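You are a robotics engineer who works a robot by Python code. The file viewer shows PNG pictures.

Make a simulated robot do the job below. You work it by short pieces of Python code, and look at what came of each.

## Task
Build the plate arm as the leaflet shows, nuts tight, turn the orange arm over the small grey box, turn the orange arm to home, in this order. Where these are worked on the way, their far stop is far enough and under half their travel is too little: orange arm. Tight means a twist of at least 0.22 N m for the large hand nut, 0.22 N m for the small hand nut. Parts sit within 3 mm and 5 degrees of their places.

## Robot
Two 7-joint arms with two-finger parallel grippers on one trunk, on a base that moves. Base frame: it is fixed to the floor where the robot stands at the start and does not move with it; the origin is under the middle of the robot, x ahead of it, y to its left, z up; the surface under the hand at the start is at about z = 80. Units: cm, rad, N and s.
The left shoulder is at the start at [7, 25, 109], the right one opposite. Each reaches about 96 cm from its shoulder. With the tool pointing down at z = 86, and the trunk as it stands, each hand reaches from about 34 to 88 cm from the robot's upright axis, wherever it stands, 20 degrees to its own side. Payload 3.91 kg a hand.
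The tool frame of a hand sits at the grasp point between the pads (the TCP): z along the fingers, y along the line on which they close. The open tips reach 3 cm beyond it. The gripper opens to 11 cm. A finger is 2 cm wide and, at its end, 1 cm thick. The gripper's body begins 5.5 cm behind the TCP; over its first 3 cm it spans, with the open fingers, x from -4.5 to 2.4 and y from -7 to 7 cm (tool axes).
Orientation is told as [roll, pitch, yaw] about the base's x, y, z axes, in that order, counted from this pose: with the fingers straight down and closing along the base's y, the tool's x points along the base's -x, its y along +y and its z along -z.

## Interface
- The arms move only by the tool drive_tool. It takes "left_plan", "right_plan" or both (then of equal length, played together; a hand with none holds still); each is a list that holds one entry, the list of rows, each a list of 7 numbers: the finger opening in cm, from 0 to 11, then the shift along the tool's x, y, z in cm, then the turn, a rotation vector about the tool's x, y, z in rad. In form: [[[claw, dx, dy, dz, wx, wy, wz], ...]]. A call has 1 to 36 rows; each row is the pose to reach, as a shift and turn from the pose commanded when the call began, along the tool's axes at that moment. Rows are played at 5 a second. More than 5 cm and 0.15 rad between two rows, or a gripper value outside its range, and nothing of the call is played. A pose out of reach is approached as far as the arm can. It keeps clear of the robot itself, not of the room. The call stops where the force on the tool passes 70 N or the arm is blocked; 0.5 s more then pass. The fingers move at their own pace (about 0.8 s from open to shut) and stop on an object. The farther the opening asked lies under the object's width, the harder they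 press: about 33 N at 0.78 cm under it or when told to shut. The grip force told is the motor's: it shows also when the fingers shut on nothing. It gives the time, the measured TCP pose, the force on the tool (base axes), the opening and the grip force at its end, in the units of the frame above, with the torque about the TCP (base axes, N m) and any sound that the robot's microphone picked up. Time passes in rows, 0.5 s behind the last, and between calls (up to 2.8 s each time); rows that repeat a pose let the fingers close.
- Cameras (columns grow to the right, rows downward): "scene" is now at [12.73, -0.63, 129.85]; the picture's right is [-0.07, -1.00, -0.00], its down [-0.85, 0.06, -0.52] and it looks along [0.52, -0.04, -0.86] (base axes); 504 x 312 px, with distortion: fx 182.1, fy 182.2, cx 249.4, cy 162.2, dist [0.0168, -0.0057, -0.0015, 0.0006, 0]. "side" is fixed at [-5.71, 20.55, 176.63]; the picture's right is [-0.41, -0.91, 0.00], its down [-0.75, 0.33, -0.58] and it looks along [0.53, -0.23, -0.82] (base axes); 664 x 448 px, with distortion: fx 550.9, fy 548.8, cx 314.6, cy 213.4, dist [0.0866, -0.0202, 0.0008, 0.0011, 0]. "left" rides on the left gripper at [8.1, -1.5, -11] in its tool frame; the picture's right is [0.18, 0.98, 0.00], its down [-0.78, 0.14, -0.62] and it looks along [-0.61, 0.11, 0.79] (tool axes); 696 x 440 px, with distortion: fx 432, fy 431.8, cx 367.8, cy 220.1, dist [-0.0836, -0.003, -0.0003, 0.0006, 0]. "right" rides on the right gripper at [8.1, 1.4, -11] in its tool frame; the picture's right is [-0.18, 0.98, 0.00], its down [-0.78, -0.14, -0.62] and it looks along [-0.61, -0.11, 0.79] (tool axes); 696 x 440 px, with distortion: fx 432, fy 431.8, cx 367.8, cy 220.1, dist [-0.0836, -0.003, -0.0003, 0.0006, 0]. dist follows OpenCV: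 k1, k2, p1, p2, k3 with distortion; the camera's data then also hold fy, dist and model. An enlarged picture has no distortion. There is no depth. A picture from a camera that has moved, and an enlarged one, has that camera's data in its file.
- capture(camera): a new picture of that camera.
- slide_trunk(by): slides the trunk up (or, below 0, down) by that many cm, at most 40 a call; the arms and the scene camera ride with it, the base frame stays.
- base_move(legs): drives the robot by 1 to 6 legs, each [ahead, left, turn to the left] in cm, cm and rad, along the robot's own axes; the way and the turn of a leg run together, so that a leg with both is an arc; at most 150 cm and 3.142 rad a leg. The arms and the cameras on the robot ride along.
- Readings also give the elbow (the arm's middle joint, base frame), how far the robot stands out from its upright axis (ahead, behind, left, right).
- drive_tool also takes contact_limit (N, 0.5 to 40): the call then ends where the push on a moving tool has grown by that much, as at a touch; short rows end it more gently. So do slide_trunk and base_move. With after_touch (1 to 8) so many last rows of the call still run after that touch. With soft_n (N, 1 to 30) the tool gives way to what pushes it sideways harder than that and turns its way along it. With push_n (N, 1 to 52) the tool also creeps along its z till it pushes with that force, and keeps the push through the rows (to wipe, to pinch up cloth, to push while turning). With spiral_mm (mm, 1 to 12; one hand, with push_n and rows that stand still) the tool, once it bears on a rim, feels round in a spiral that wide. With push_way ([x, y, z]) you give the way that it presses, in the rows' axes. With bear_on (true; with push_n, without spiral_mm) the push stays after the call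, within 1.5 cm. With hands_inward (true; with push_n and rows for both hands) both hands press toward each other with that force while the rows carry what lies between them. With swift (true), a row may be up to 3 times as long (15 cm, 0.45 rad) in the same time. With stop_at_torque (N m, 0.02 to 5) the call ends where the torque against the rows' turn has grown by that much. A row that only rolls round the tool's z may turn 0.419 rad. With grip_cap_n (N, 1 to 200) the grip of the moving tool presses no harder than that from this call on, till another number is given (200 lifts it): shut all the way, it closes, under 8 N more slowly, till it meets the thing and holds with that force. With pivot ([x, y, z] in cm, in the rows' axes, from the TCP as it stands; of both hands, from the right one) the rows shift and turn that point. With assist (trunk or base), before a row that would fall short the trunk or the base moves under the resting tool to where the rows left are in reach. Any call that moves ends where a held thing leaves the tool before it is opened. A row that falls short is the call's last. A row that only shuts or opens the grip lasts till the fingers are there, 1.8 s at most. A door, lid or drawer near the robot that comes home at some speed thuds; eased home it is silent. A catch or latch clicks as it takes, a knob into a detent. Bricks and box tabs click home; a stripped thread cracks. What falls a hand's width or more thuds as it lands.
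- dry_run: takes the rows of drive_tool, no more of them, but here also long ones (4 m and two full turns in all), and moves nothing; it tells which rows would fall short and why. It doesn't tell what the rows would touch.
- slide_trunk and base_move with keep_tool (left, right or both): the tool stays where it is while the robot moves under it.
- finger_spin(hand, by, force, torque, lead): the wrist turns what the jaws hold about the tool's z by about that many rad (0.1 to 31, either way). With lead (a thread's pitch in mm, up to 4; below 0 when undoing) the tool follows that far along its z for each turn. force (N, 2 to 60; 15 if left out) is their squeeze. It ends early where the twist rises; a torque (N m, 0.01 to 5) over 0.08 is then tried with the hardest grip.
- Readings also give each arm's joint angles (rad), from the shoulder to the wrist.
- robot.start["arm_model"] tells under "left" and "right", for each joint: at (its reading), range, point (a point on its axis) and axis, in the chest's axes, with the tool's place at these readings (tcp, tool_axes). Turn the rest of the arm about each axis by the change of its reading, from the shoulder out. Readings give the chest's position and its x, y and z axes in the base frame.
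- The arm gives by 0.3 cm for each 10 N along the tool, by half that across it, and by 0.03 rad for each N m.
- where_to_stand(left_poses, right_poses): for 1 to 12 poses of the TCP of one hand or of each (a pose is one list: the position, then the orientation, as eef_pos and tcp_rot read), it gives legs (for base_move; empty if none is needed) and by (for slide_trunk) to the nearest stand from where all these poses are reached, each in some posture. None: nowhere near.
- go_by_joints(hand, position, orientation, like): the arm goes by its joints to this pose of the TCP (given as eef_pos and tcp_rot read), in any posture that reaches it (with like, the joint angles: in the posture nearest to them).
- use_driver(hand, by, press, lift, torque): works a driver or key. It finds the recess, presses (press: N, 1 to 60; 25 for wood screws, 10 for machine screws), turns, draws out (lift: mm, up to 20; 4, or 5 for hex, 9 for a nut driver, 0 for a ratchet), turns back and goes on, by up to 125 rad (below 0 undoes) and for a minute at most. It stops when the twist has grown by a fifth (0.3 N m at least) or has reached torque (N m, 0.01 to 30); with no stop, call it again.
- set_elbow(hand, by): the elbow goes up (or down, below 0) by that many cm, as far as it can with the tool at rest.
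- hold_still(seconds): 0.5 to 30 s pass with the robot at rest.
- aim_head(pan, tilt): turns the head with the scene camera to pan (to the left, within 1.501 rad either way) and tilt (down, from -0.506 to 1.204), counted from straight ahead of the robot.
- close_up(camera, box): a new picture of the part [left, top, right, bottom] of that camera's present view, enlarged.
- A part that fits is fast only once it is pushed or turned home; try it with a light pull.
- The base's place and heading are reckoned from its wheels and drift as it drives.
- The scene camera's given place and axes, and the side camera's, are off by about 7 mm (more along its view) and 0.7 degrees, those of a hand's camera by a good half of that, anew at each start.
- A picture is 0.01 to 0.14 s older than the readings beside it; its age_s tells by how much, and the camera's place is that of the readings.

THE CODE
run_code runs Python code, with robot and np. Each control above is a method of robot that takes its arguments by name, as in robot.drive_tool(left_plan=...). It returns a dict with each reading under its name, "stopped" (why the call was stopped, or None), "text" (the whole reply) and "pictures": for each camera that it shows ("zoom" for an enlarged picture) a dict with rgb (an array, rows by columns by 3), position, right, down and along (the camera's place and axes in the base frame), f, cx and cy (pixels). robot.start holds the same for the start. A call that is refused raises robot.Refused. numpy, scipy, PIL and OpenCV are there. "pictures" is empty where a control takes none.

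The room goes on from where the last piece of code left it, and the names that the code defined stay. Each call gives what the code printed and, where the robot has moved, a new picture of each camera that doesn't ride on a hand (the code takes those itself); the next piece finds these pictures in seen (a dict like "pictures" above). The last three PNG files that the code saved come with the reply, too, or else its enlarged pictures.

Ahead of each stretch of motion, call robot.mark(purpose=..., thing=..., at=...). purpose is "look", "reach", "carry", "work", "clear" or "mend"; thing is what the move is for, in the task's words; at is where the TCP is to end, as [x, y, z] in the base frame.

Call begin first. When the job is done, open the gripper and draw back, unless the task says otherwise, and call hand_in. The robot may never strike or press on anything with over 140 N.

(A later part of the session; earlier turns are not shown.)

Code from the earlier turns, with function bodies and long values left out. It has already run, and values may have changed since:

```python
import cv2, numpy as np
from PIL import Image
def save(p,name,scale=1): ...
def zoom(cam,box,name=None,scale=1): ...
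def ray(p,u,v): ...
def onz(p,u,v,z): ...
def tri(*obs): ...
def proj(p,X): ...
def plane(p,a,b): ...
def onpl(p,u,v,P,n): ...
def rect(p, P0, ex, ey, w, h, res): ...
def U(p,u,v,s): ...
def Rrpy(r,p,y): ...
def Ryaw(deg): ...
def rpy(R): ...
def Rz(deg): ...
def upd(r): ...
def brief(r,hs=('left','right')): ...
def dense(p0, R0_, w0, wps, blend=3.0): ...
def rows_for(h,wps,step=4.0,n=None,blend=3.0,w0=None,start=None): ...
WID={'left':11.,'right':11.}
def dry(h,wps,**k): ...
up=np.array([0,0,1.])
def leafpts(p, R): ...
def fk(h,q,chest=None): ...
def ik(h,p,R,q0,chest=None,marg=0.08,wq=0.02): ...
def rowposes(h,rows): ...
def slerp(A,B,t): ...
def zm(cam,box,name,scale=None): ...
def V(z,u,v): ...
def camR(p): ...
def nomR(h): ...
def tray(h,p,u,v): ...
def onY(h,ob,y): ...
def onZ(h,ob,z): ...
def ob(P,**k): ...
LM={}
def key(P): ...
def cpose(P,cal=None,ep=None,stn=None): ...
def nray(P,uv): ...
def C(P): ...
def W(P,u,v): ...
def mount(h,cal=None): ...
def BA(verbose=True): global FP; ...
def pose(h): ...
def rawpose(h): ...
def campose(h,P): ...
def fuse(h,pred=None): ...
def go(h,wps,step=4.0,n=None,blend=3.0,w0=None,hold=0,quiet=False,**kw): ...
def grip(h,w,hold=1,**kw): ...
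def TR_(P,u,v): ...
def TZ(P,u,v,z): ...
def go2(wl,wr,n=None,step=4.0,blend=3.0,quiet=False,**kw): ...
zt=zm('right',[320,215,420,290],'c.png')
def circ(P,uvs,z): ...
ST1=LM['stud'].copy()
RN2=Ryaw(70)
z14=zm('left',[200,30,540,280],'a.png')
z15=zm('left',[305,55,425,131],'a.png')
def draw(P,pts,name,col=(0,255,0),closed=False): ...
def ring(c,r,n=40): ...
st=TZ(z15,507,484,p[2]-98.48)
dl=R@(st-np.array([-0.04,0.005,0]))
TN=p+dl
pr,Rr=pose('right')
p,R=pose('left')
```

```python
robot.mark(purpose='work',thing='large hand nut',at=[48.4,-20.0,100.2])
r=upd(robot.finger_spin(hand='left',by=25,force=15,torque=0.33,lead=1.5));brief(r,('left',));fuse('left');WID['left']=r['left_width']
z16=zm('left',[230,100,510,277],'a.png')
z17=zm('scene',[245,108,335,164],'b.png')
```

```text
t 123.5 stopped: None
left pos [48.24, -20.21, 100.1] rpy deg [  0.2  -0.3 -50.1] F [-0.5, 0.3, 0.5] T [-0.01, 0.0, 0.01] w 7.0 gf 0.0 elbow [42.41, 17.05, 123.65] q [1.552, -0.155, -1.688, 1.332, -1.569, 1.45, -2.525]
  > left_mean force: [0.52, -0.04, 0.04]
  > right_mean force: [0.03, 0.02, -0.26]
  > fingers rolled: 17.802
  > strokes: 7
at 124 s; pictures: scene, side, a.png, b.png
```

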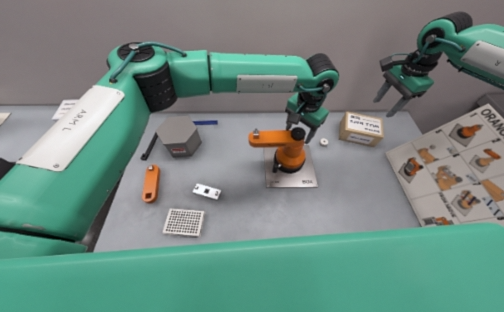

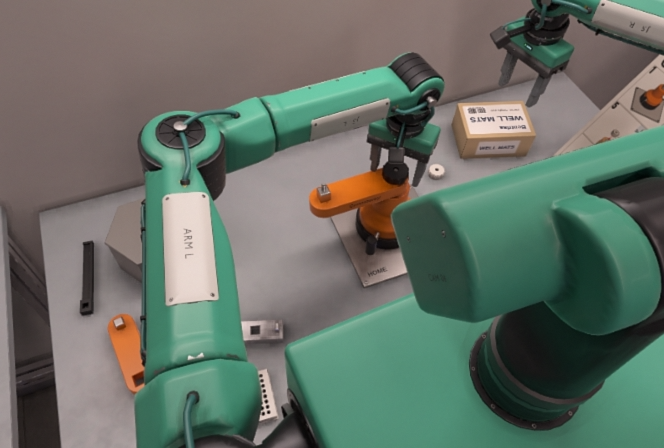

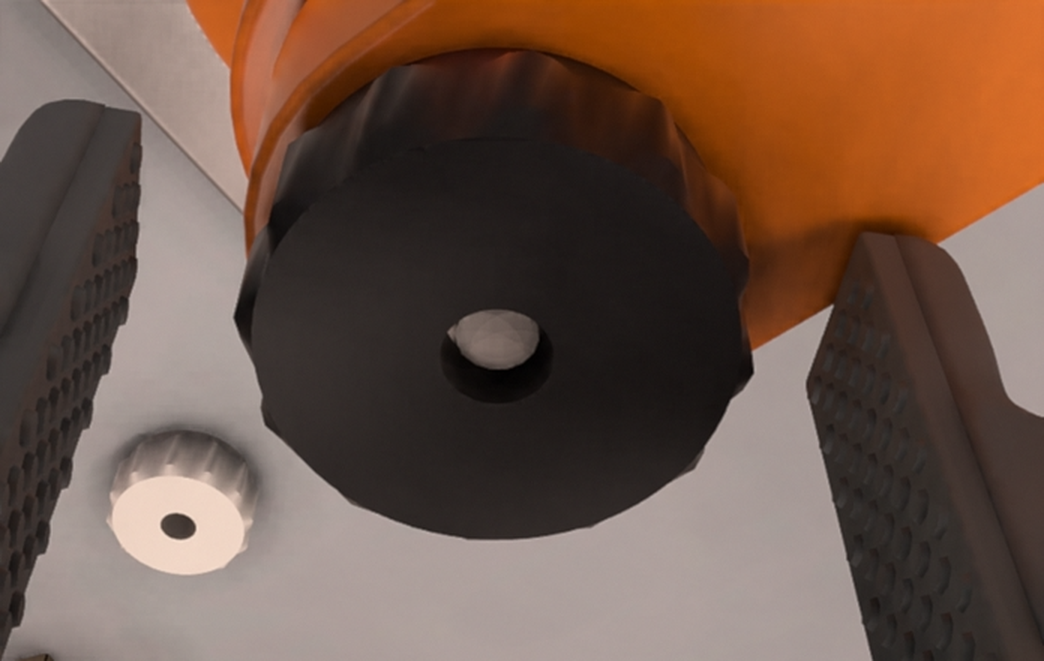

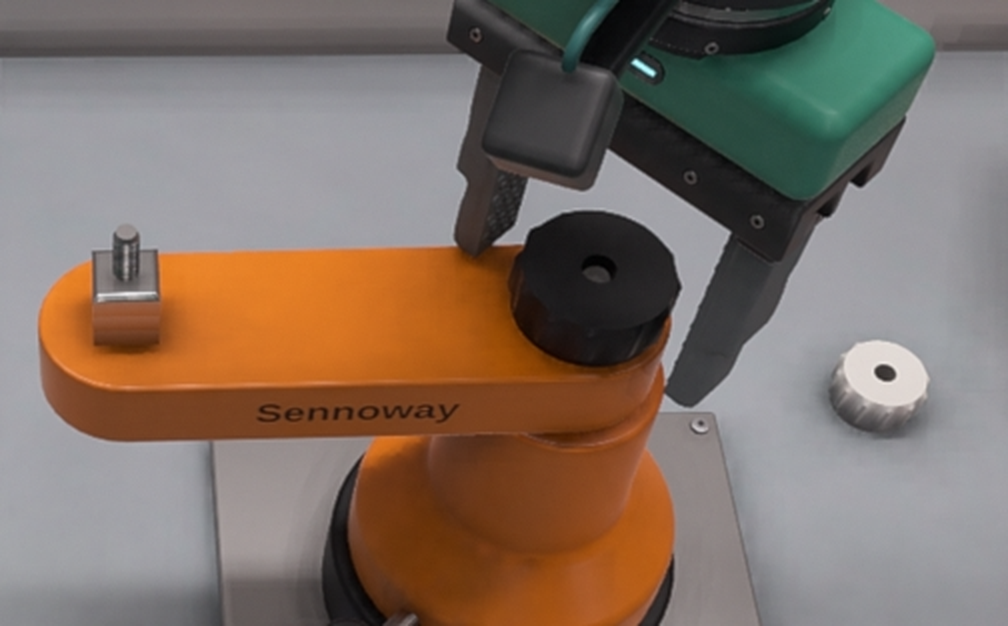

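```python
print(r['text'])
p,R=pose('left')
for z_ in(0.8,1.0,1.2): print(z_,circ(z16,[(253,330),(740,335),(495,138),(497,539)],z_),circ(z16,[(441,355),(553,355),(497,309),(497,403)],z_))
print(p)
zz=zm('side',[300,140,440,234],'b.png')
print('nut top',tri(W(z17,600,268),W(z16,497,355)))
print('wnut',onz(*W(z16,178,526),82),LM['wnut'])
zl2=zm('left',[300,20,696,270],'a.png')
```

```text
time: 123.5
left_eef_pos: [48.24, -20.21, 100.1]
left_tcp_rot: [0.003, -0.005, -0.874]
left_wrist_force: [-0.5, 0.3, 0.5]
left_mean force: [0.52, -0.04, 0.04]
left_wrist_torque: [-0.01, 0.0, 0.01]
left_width: 7.0
left_gripper_force: 0.0
left_joint angles: [1.552, -0.155, -1.688, 1.332, -1.569, 1.45, -2.525]
left_elbow: [42.41, 17.05, 123.65]
right_eef_pos: [53.05, -48.1, 105.63]
right_tcp_rot: [-0.002, 0.003, -1.394]
right_wrist_force: [-0.6, -0.2, 0.0]
right_mean force: [0.03, 0.02, -0.26]
right_wrist_torque: [0.05, 0.0, 0.0]
right_width: 6.02
right_gripper_force: 0.2
right_joint angles: [1.751, 1.23, -1.791, 1.688, -1.517, 1.513, -1.299]
right_elbow: [18.76, -61.99, 127.01]
trunk travel left (down, up): [-68.0, 26.0]
robot x, y, heading: [-3.54, -0.52, -0.001]
stands out: [62.6, 29.0, 31.5, 69.6]
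chest position: [-3.04, -0.46, 124.51]
chest axes: [[1.0, -0.0003, -0.0039], [0.0003, 1.0, 0.0024], [0.0039, -0.0024, 1.0]]
head pan, tilt: [-0.072, 1.023]
fingers rolled: 17.802
strokes: 7
0.8 (array([0.108, 0.031]), np.float64(4.383072397212051)) (array([0.111, 0.034]), np.float64(1.023958343261952))
1.0 (array([-0.03 ,  0.053]), np.float64(4.45739882647913)) (array([-0.026,  0.057]), np.float64(1.0413222287914965))
1.2 (array([-0.168,  0.076]), np.float64(4.531725255746208)) (array([-0.164,  0.079]), np.float64(1.058686114321041))
[ 48.317 -20.142 100.079]
nut top (array([ 48.607, -20.173,  98.733]), array([0.018, 0.018]))
wnut [ 56.465 -37.06   82.   ] [ 56.369 -37.185  81.993]
at 124 s; pictures: b.png, a.png
```

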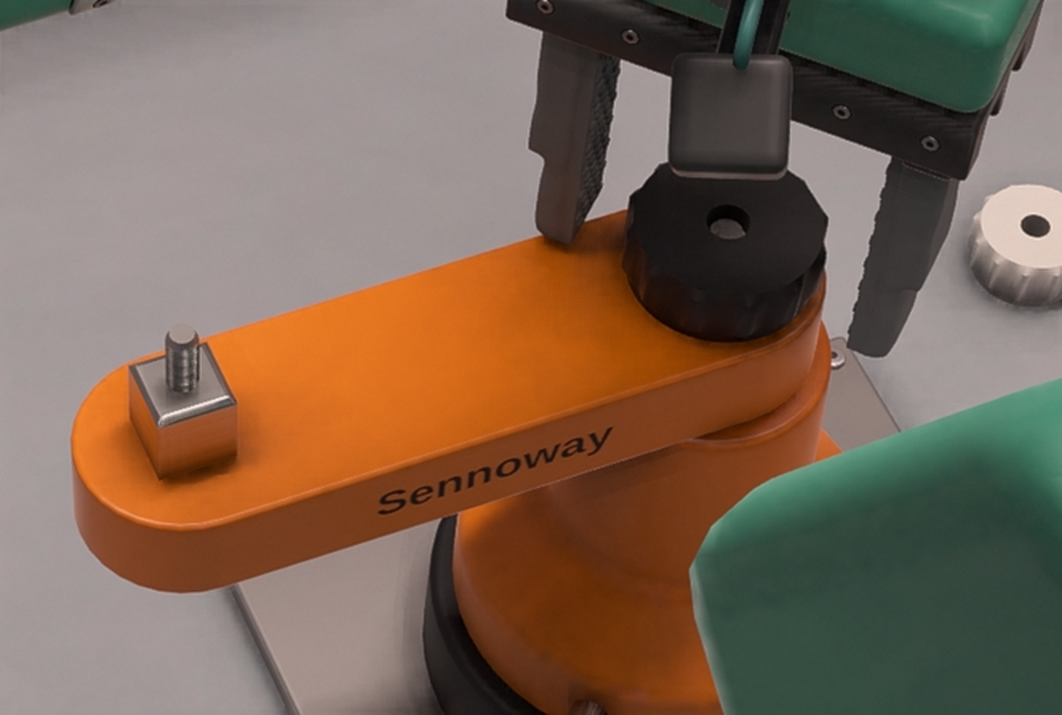

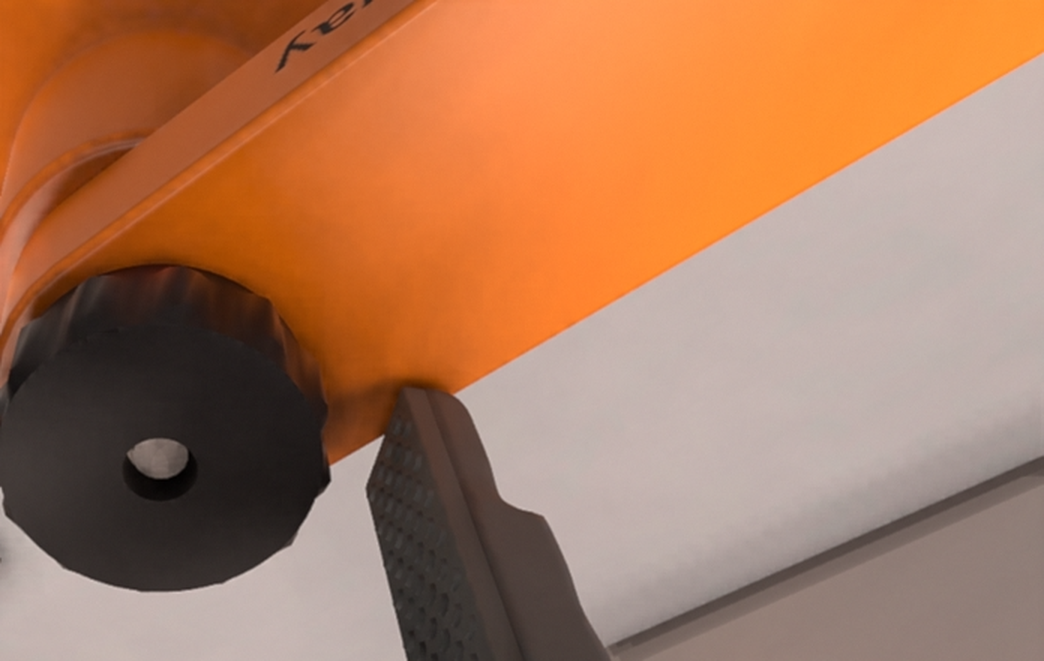

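```python
r=upd(robot.finger_spin(hand='left',by=8,force=15,torque=0.33,lead=1.5));brief(r,('left',));fuse('left');WID['left']=r['left_width']
z16=zm('left',[230,100,510,277],'a.png')
z17=zm('scene',[245,108,335,164],'b.png')
```

```text
t 168.8 stopped: the twist at the wrist rose to the torque asked for
left pos [48.39, -20.11, 99.88] rpy deg [-0.7  0.2 91.2] F [0.5, 0.2, 0.3] T [-0.06, -0.01, 0.01] w 7.01 gf 0.1 elbow [42.86, 16.84, 123.76] q [1.557, -0.157, -1.698, 1.332, -1.571, 1.438, -0.061]
  > left_mean force: [0.16, -0.14, 0.24]
  > right_mean force: [-0.01, -0.08, -0.21]
  > fingers rolled: 7.191
  > strokes: 5
  > stopped: the twist at the wrist rose to the torque asked for
at 169 s; pictures: scene, side, a.png, b.png
```

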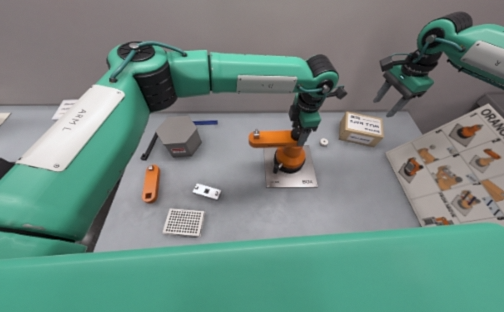

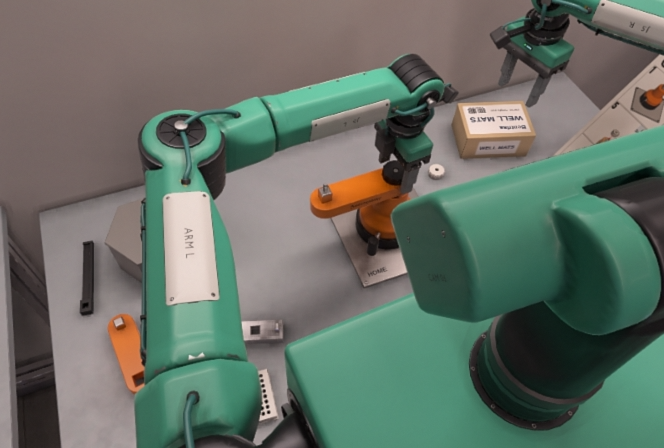

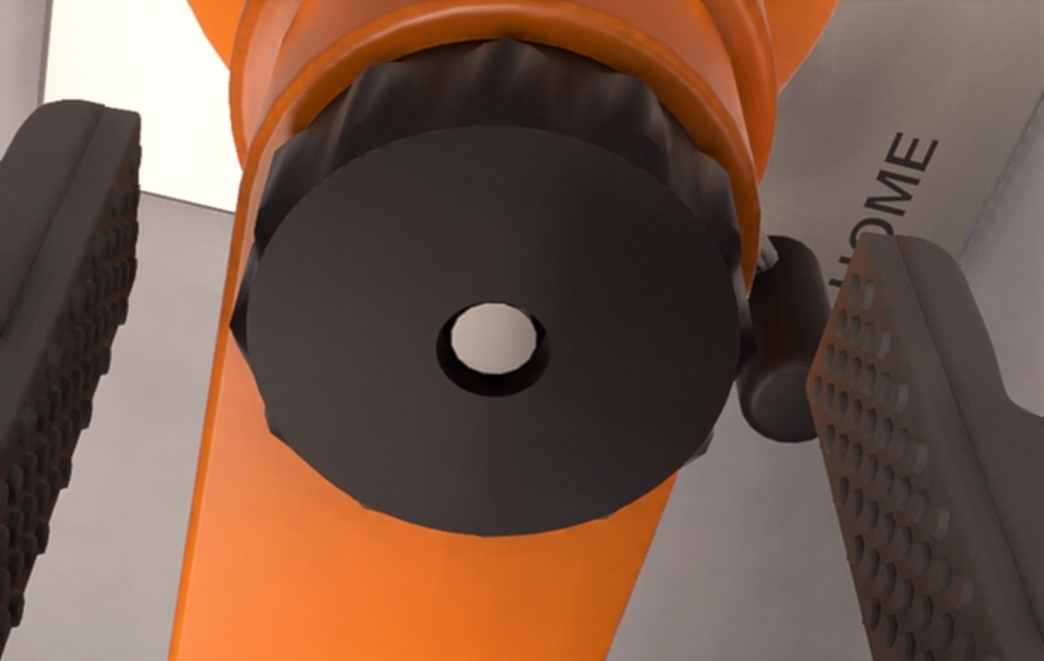

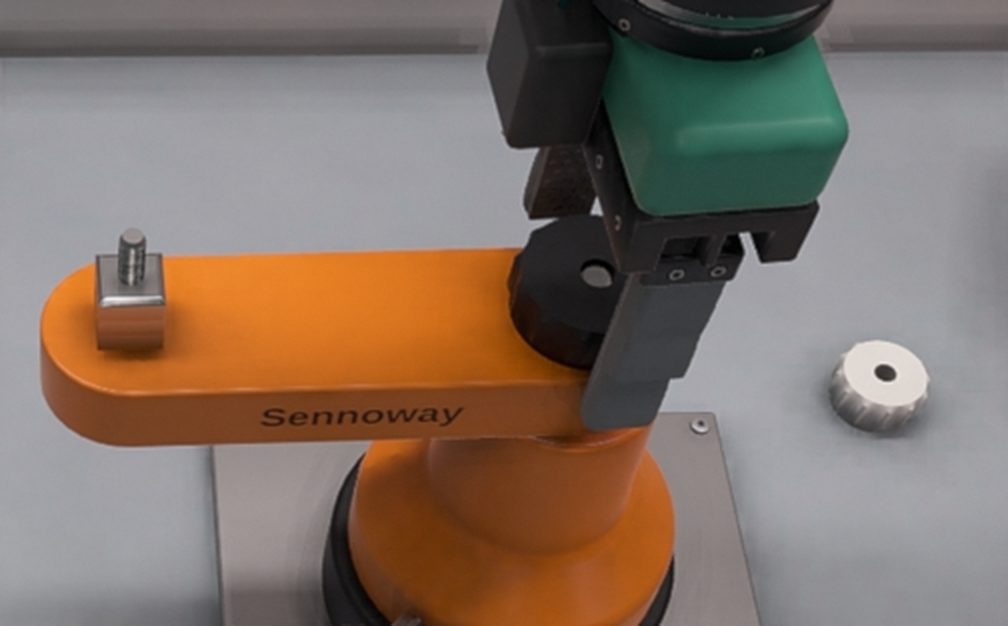

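```python
ob(z16,stud=(494,338))
zf=zm('scene',[115,158,195,208],'a.png')
zg=zm('side',[300,150,410,224],'b.png')
zh=zm('scene',[240,118,300,155],'c.png')
```

```text
at 169 s; pictures: a.png, b.png, c.png
```

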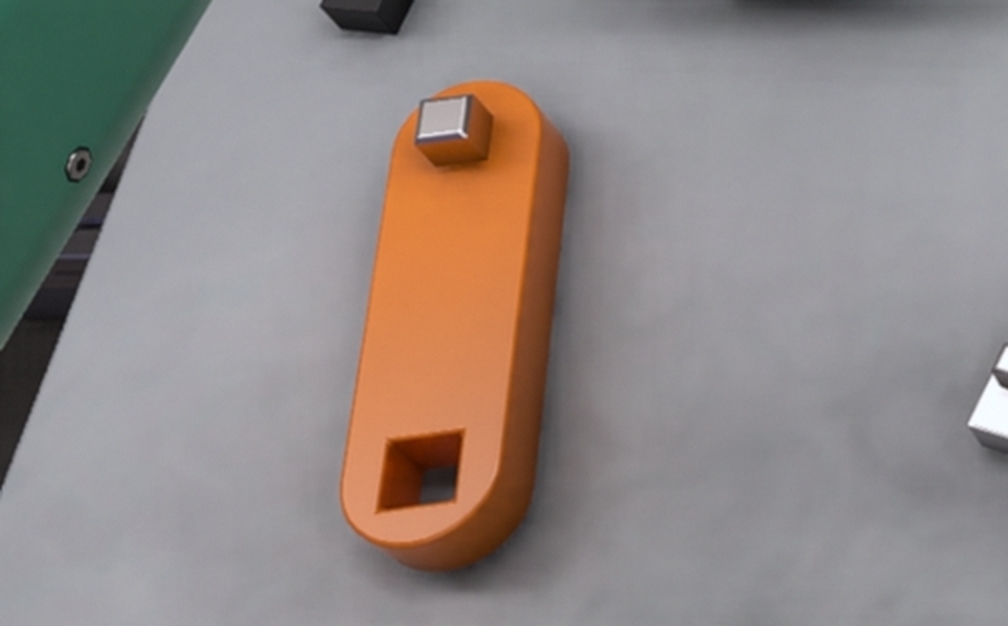

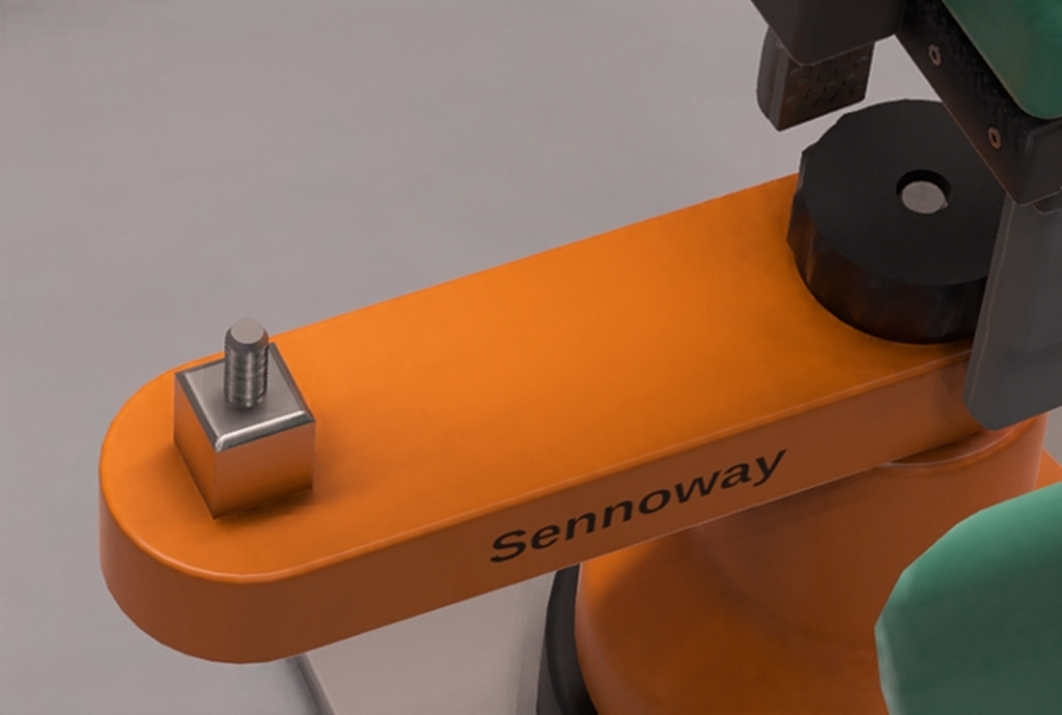

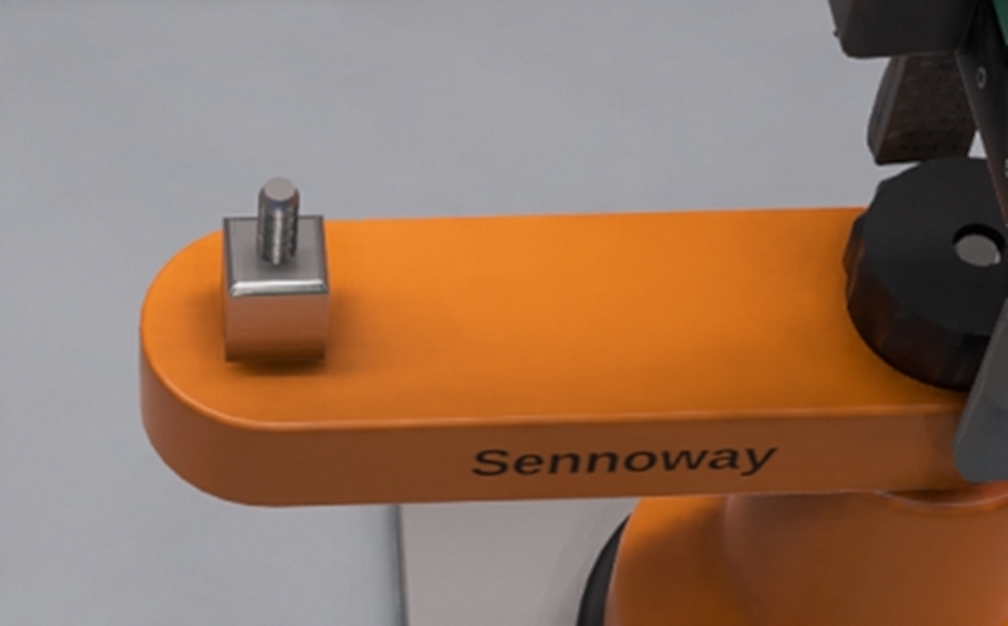

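```python
print('stud1',tri(W(zg,924,196),W(zh,978,250)),LM['stud'])
print('stud2',tri(W(zg,247,331),W(zh,280,189)))
for nm,a,b in [('bNL',(213,518),(226,361)),('bNR',(312,488),(325,358)),('tNL',(217,452),(229,297)),('tNR',(315,421),(329,294)),('tFL',(174,375),(222,218)),('tFR',(275,343),(324,215))]: print(nm,tri(W(zg,*a),W(zh,*b)))
Hf=np.array([onz(*W(zf,*uv),82.5) for uv in [(387,438),(466,429),(456,503),(375,514)]]);print(Hf,Hf.mean(0))
print('peg',onz(*W(zf,444,117),83.7),[onz(*W(zf,*uv),82.5) for uv in [(437,165),(488,159),(392,150),(342,485),(541,130),(498,470)]])
```

```text
stud1 (array([ 48.192, -19.939,  98.838]), array([0.017, 0.017])) [ 48.388 -20.063  98.5  ]
stud2 (array([ 48.926,  -6.113, 100.86 ]), array([0.035, 0.035]))
bNL (array([48.015, -5.1  , 96.852]), array([0.025, 0.025]))
bNR (array([47.9  , -7.073, 96.894]), array([0.041, 0.041]))
tNL (array([47.939, -5.104, 98.95 ]), array([0.021, 0.021]))
tNR (array([47.88, -7.05, 98.94]), array([0.026, 0.026]))
tFL (array([49.882, -5.12 , 98.986]), array([0.045, 0.045]))
tFR (array([49.808, -7.136, 99.   ]), array([0.044, 0.044]))
[[37.378 34.864 82.5  ]
 [37.498 32.624 82.5  ]
 [35.22  32.455 82.5  ]
 [35.051 34.702 82.5  ]] [36.287 33.661 82.5  ]
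peg [47.481 34.734 83.7  ] [array([46.473, 35.287, 82.5  ]), array([46.577, 33.742, 82.5  ]), array([47.115, 36.803, 82.5  ]), array([36.006, 35.843, 82.5  ]), array([47.515, 32.282, 82.5  ]), array([36.149, 31.446, 82.5  ])]
at 169 s; pictures: none, as the robot has not moved
```

```python
p,R=pose('left');RF=Ryaw(5.3);GF=np.array([37.88,33.8,83.1])
robot.mark(purpose='reach',thing='short orange arm part',at=list(GF))
path=[(p+up*7,R,7),(np.array([42,5,107]),Ryaw(55),7),(GF+up*14,RF,7),(GF+up*6,RF,7)]
d=dry('left',path)
if 'every row' in d['text']: r=go('left',path)
z18=zm('left',[200,60,540,300],'a.png')
z19=zm('scene',[240,115,330,171],'b.png')
z20=zm('side',[300,140,440,234],'c.png')
```

```text
20 rows: every row is in reach
t 173.2 stopped: None
left pos [37.75, 33.84, 89.16] rpy deg [0.1 0.3 5.6] F [0.0, 0.4, -0.6] T [-0.02, -0.02, 0.0] w 7.01 gf 0.1 elbow [17.66, 62.03, 121.28] q [1.393, 1.246, -1.878, 2.196, -1.909, 1.229, -2.028]
  > left joints allow a turn about the tool's z of: [0.873, -5.061]
  target [37.88 33.8  89.1 ] cam [37.679 33.81  88.895] est [37.797 33.812 89.064]
at 173 s; pictures: scene, side, a.png, b.png, c.png
```

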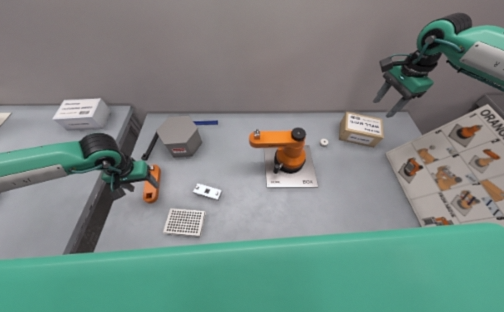

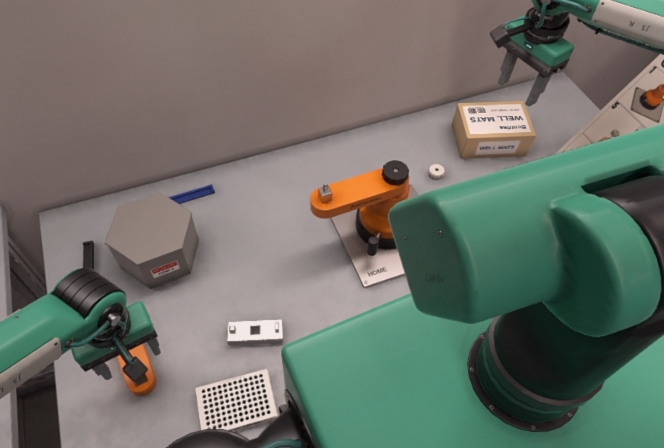

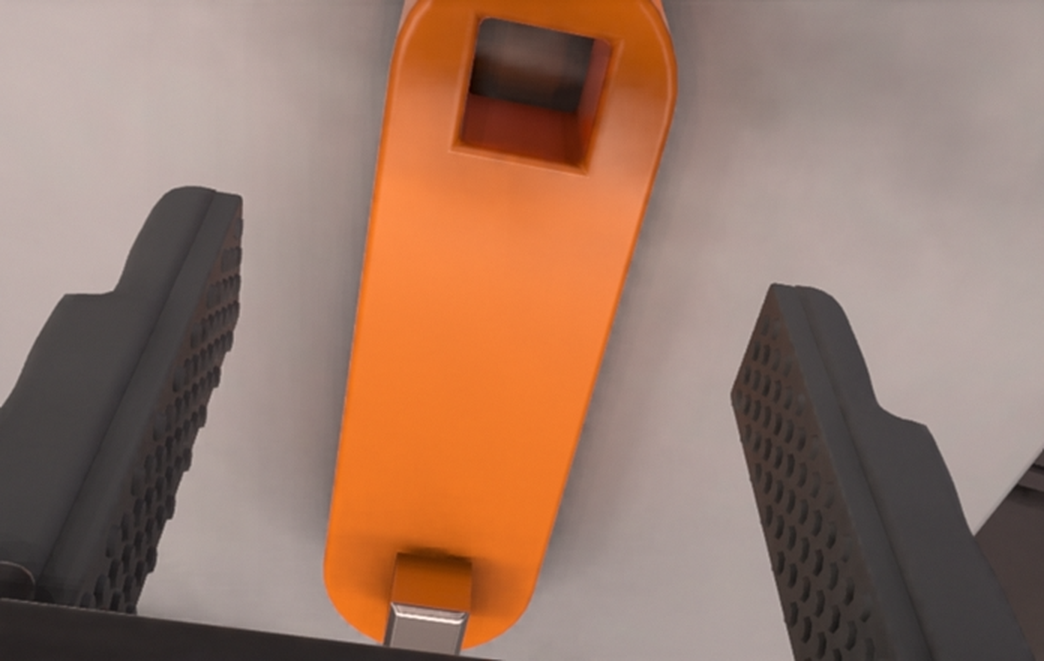

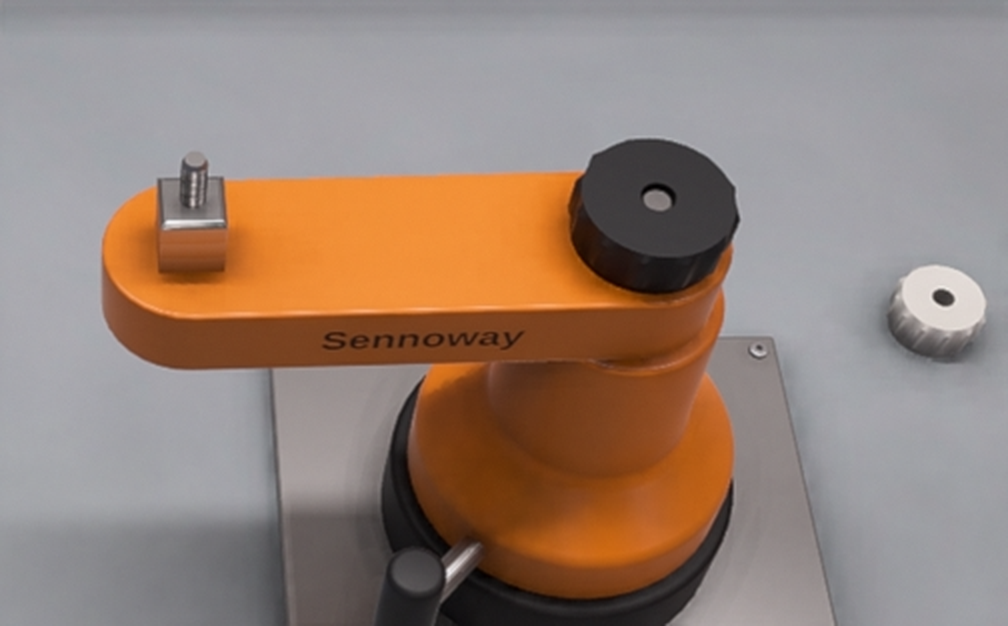

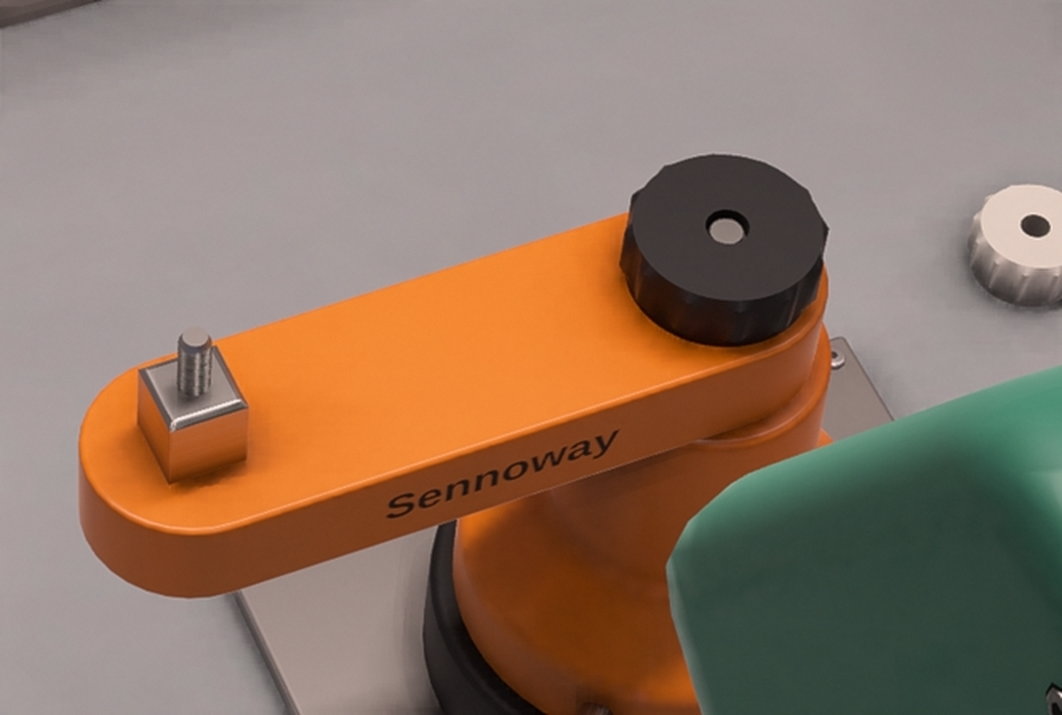

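```python
for a,b in zip([(387,438),(466,429),(456,503),(375,514)],[(588,176),(450,150),(476,10),(624,37)]): print(tri(W(zf,*a),W(z18,*b)))
Hf=np.array([onz(*W(z18,*uv),82.5) for uv in [(588,176),(450,150),(476,10),(624,37)]]);print(Hf.mean(0))
l=[onz(*W(z18,*b),82.4) for b in [(386,90),(326,555)]];rr=[onz(*W(z18,*b),82.4) for b in [(668,135),(539,585)]]
print(l,rr,np.degrees(np.arctan2(*(l[1]-l[0])[1::-1])),np.degrees(np.arctan2(*(rr[1]-rr[0])[1::-1])))
print('peg base',tri(W(zf,437,165),W(z18,472,560)),tri(W(zf,488,159),W(z18,396,553)))
```

```text
(array([37.586, 35.246, 81.791]), array([0.093, 0.093]))
(array([37.659, 32.891, 81.968]), array([0.065, 0.065]))
(array([35.345, 32.714, 82.012]), array([0.066, 0.066]))
(array([35.156, 35.001, 81.986]), array([0.096, 0.096]))
[36.14  33.895 82.5  ]
[array([36.712, 31.673, 82.4  ]), array([46.724, 32.527, 82.4  ])] [array([36.209, 36.124, 82.4  ]), array([46.362, 37.014, 82.4  ])] 4.873650391545148 5.0076102806812255
peg base (array([46.896, 35.705, 81.61 ]), array([0.101, 0.101])) (array([46.866, 34.019, 81.874]), array([0.078, 0.078]))
at 173 s; pictures: none, as the robot has not moved
```

```python
GF=np.array([37.85,34.03,83.05]);RF=Ryaw(4.95)
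r=go('left',[(GF+up*3.5,RF,6.8),(GF,RF,6.5)],n=12,contact_limit=6,blend=1.5)
if r['stopped'] is None: r=grip('left',0)
z21=zm('left',[230,90,530,280],'a.png')
```

```text
t 176.9 stopped: None
left pos [37.8, 33.95, 83.07] rpy deg [0.1 0.2 4.9] F [-0.5, 0.3, 0.1] T [0.01, 0.04, 0.0] w 6.52 gf 0.2 elbow [19.19, 61.31, 118.98] q [1.281, 1.19, -1.909, 2.108, -2.009, 1.124, -2.016]
  > left joints allow a turn about the tool's z of: [1.047, -5.061]
  target [37.85 34.03 83.05] cam [37.737 33.992 83.1  ] est [37.809 34.    83.068]
t 178.2 stopped: None
left pos [37.78, 33.93, 83.03] rpy deg [-0.1  0.3  5. ] F [0.2, -0.5, 0.2] T [0.0, 0.03, 0.02] w 4.51 gf 33.3 elbow [19.19, 61.31, 118.98] q [1.279, 1.192, -1.908, 2.108, -2.007, 1.121, -2.019]
  > left_mean force: [-0.24, 0.03, 0.21]
  > right_mean force: [-0.03, -0.06, 0.08]
  > left joints allow a turn about the tool's z of: [1.047, -5.061]
  target [37.809 34.    83.068] cam [37.79  33.912 83.064] est [37.797 33.961 83.057]
at 178 s; pictures: scene, side, a.png
```

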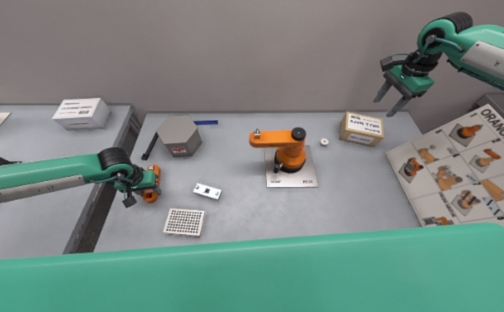

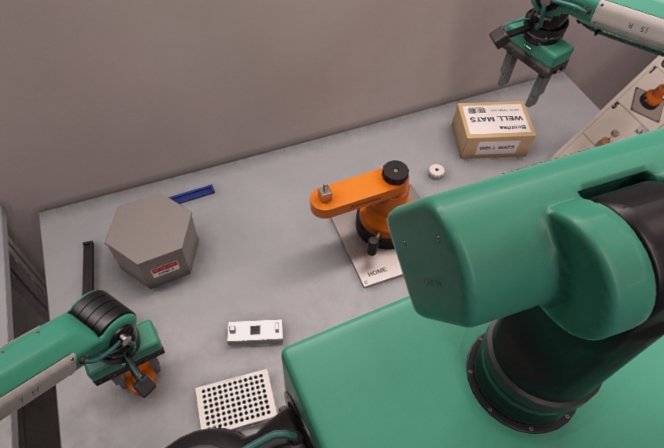

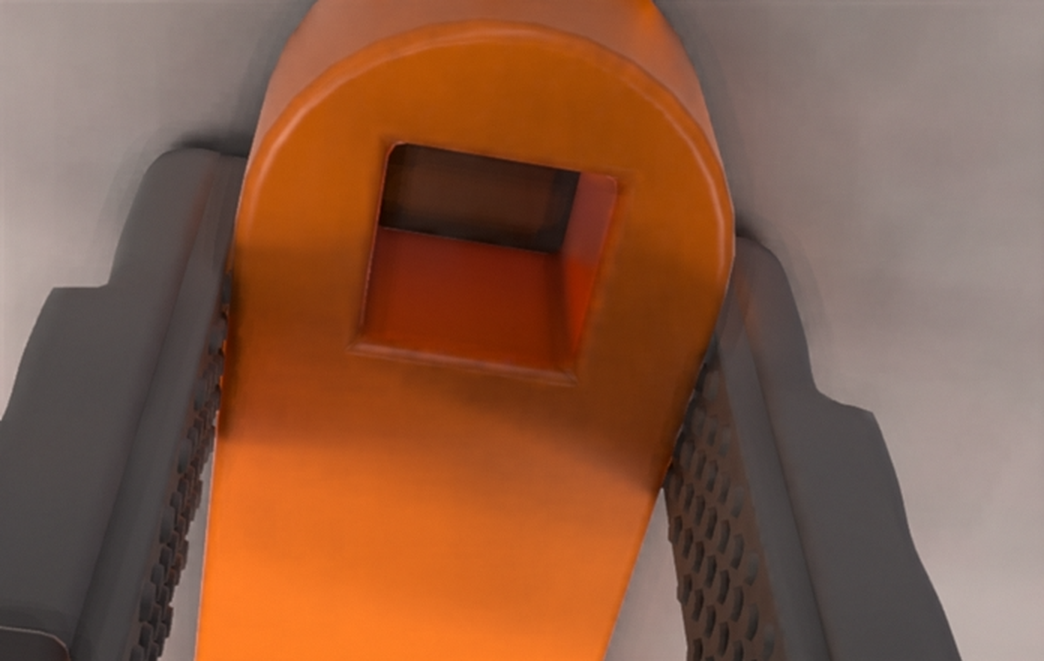

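```python
hc=[(581,385),(346,351),(385,133),(631,172)]
for a,b in zip(hc,[(588,176),(450,150),(476,10),(624,37)]): print(tri(W(z21,*a),W(z18,*b)))
for z_ in(0.5,0.7,0.9):
    Ht=np.array([TZ(z21,*uv,z_) for uv in hc]);print(z_,Ht.mean(0),np.linalg.norm(Ht-np.roll(Ht,1,0),axis=1),'width',[TZ(z21,*uv,z_+0.12)[1].round(3) for uv in[(236,235),(197,655),(733,270),(604,655)]])
o,d_=TR_(z21,562,253);print('bottom corner',[TZ(z21,562,253,z_) for z_ in(2.9,3.0,3.1)])
```

```text
(array([36.828, 34.874, 83.352]), array([0.064, 0.064]))
(array([36.843, 32.738, 83.656]), array([0.041, 0.041]))
(array([34.7  , 32.585, 83.852]), array([0.036, 0.036]))
(array([34.633, 34.629, 83.517]), array([0.114, 0.114]))
0.5 [1.453 0.007 0.5  ] [2.278 2.259 2.272 2.137] width [np.float64(-2.241), np.float64(-2.242), np.float64(2.247), np.float64(2.249)]
0.7 [1.335 0.029 0.7  ] [2.317 2.298 2.312 2.174] width [np.float64(-2.258), np.float64(-2.259), np.float64(2.308), np.float64(2.309)]
0.9 [1.218 0.052 0.9  ] [2.357 2.338 2.351 2.211] width [np.float64(-2.274), np.float64(-2.275), np.float64(2.368), np.float64(2.37)]
bottom corner [array([0.35 , 1.059, 2.9  ]), array([0.293, 1.075, 3.   ]), array([0.236, 1.092, 3.1  ])]
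at 178 s; pictures: none, as the robot has not moved
```

```python
P2=np.array([49.12,-6.24,0]);RF2=Ryaw(177);HF=np.array([1.43,0.01,0])
TF=P2-RF2@HF;TF[2]=99.55
robot.mark(purpose='carry',thing='short orange arm part',at=list(TF.round(1)))
p,R=pose('left')
path=[(p+up*7,R,0),(np.array([39,28,99]),Ryaw(45),0),(np.array([43,10,107]),Ryaw(125),0),(TF+up*9,RF2,0),(TF+up*7,RF2,0)]
d=dry('left',path,step=3.8)
if 'every row' in d['text']: r=go('left',path,step=3.8)
z22=zm('left',[200,10,540,280],'a.png')
z23=zm('scene',[225,105,325,167],'b.png')
```

```text
30 rows: every row is in reach
t 185.1 stopped: None
left pos [47.57, -6.16, 106.71] rpy deg [ -0.1   0.1 176.6] F [0.2, -0.4, -2.0] T [-0.01, -0.06, 0.0] w 4.51 gf 32.8 elbow [43.46, 30.58, 127.22] q [1.635, 0.197, -1.609, 1.716, -1.517, 1.538, 1.457]
  > left joints allow a turn about the tool's z of: [4.363, -1.571]
  target [ 47.692  -6.155 106.55 ] cam [ 47.578  -6.253 106.609] est [ 47.633  -6.181 106.605]
at 185 s; pictures: scene, side, a.png, b.png
```

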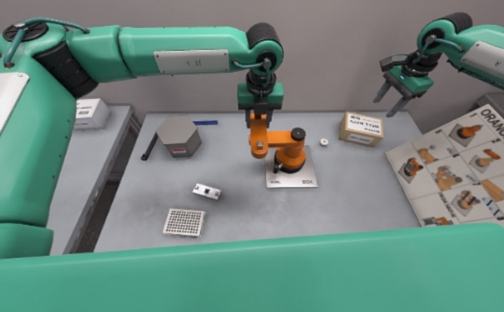

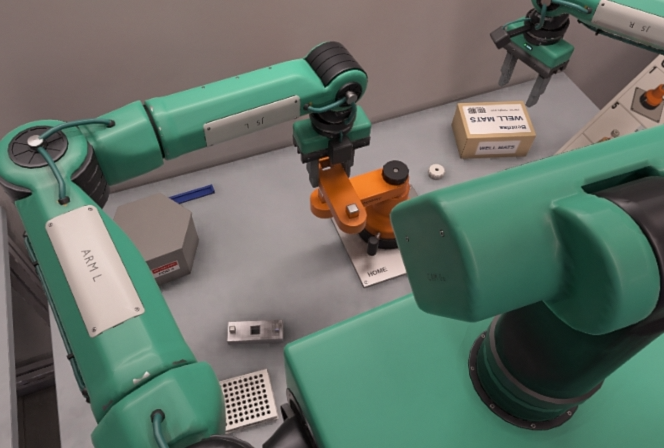

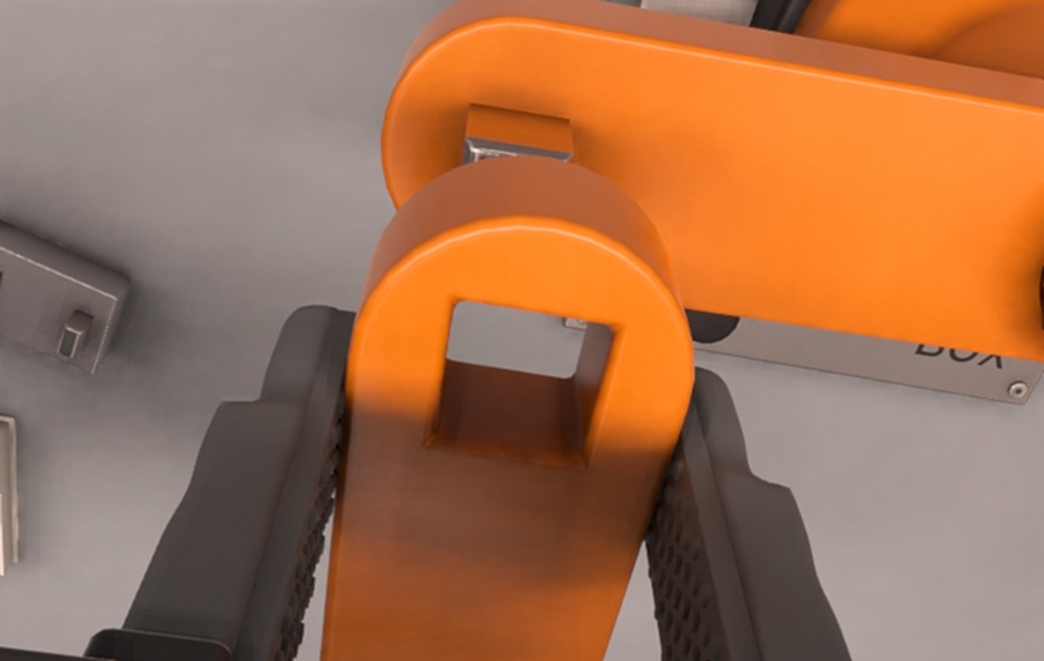

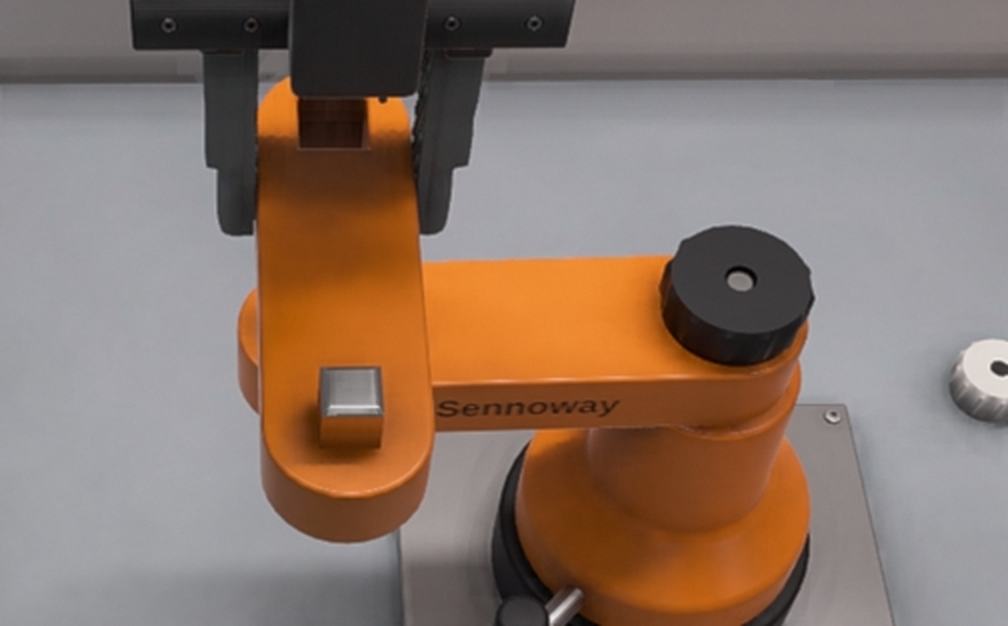

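```python
z24=zm('left',[315,35,435,111],'a.png')
```

```text
at 185 s; pictures: a.png
```

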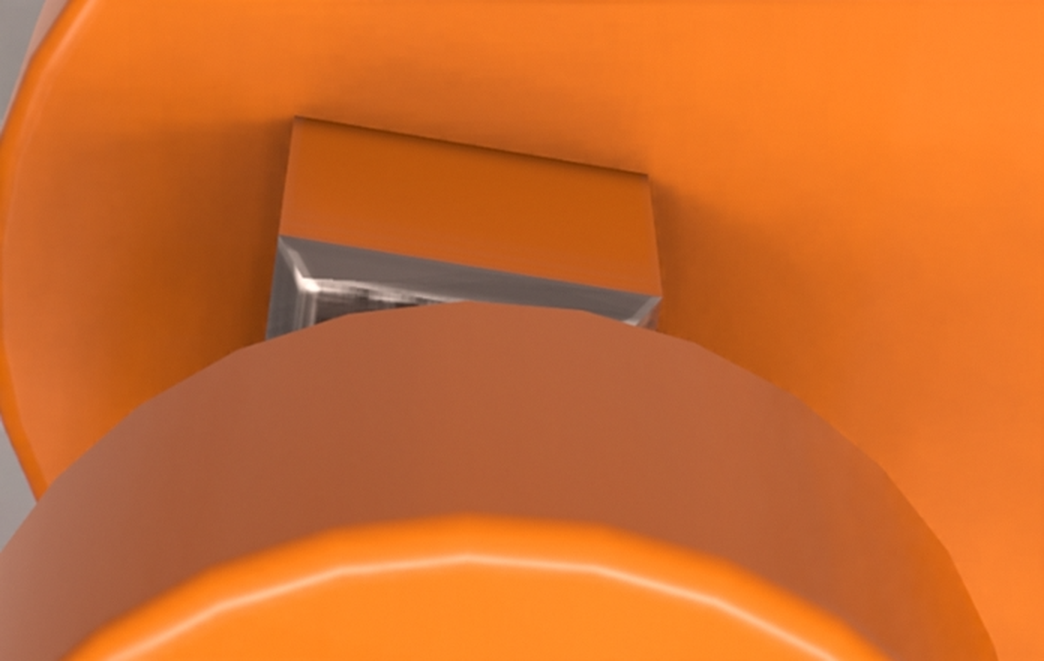

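```python
ob(z24,p2FL=(279,235),p2FR=(663,297));ob(zg,p2FL=(174,375),p2FR=(275,343),stud=(924,196),stud2=(247,331));ob(zh,p2FL=(222,218),p2FR=(324,215),stud=(978,250),stud2=(280,189))
ob(z19,stud=(657,199),stud2=(196,160),wnut=(943,297),sFR=(758,350));ob(z20,stud=(727,230),stud2=(195,337));ob(z22,sNR=(1017,389));ob(z14,sNL=(855,229),sFL=(340,277))
BA()
for n in('stud','stud2','p2FL','p2FR'): print(n,LM[n])
p,R=pose('left');zt_=p[2]-LM['p2FL'][2]
a=TZ(z24,279,235,zt_);b=TZ(z24,663,297,zt_);print(a,b,np.linalg.norm(a-b),np.degrees(np.arctan2(*(b-a)[:2])))
hc2=[(590,471),(423,446),(450,293),(626,322)]
print(np.mean([TZ(z22,*uv,0.52) for uv in hc2],0),np.mean([TZ(z21,*uv,0.52) for uv in hc],0))
print('arm edges',[onz(*W(z22,*uv),LM['p2FL'][2]-2.1) for uv in [(560,22),(1040,108),(690,311),(1040,361)]])
```

```text
cost 59.97066450084077 396 fp [ 2.733  0.362  0.96   0.005  2.261 -6.523  2.503  4.561] ep [-0.031 -0.081  0.001] [-0.104 -0.066  0.   ]
left [ 0.19  -0.167  0.066] [-0.093  0.049 -0.119]
right [ 0.193 -0.141 -0.528] [-0.131 -0.04  -0.259]
scene [-0.079 -0.627  0.29 ] [-0.148  0.261 -0.132]
side [-0.109 -0.188  1.079] [ 0.32   0.264 -0.253]
big []
stud [ 48.385 -20.08   98.494]
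stud2 [ 49.002  -6.184 100.673]
p2FL [49.879 -5.175 98.899]
p2FR [49.811 -7.176 98.909]
[ 2.165 -1.128  7.706] [2.211 0.857 7.706] 1.9858303874280987 1.3506724355253046
[1.447 0.016 0.52 ] [1.452 0.006 0.52 ]
arm edges [array([51.517, -6.724, 96.799]), array([ 51.135, -16.317,  96.799]), array([ 45.995, -10.481,  96.799]), array([ 45.755, -18.765,  96.799])]
at 185 s; pictures: none, as the robot has not moved
```

```python
P2=p+R@np.array([1.22,-0.12,0]);RF2=Ryaw(178.0);HF=np.array([1.45,0.01,0])
TF=P2-RF2@HF;TF[2]=99.75;print(P2,TF)
r=go('left',[(TF+up*3.2,RF2,0)],n=4,quiet=True)
r=go('left',[(TF-up*0.35,RF2,0)],n=10,contact_limit=6)
z25=zm('left',[230,90,530,280],'a.png')
z26=zm('scene',[225,105,325,167],'b.png')
```

```text
[ 48.858  -6.129 106.606] [47.409 -6.069 99.75 ]
t 188.9 stopped: stopped in row 10 (left hand): the force on the tool changed by as much as was asked; the commanded pose now lies on the row's line, as far along as the tool got
left pos [47.39, -6.02, 99.92] rpy deg [  0.1   0.3 178. ] F [0.5, 0.7, 0.3] T [-0.04, -0.02, 0.01] w 4.51 gf 33.0 elbow [43.12, 30.79, 123.46] q [1.545, 0.197, -1.682, 1.717, -1.623, 1.456, 1.489]
  > left joints allow a turn about the tool's z of: [4.363, -1.571]
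  > stopped in row 10 (left hand): the force on the tool changed by as much as was asked; the commanded pose now lies on the row's line, as far along as the tool got
  target [47.409 -6.069 99.4  ] cam [47.29  -6.046 99.679] est [47.34  -6.033 99.799]
at 189 s; pictures: scene, side, a.png, b.png
```

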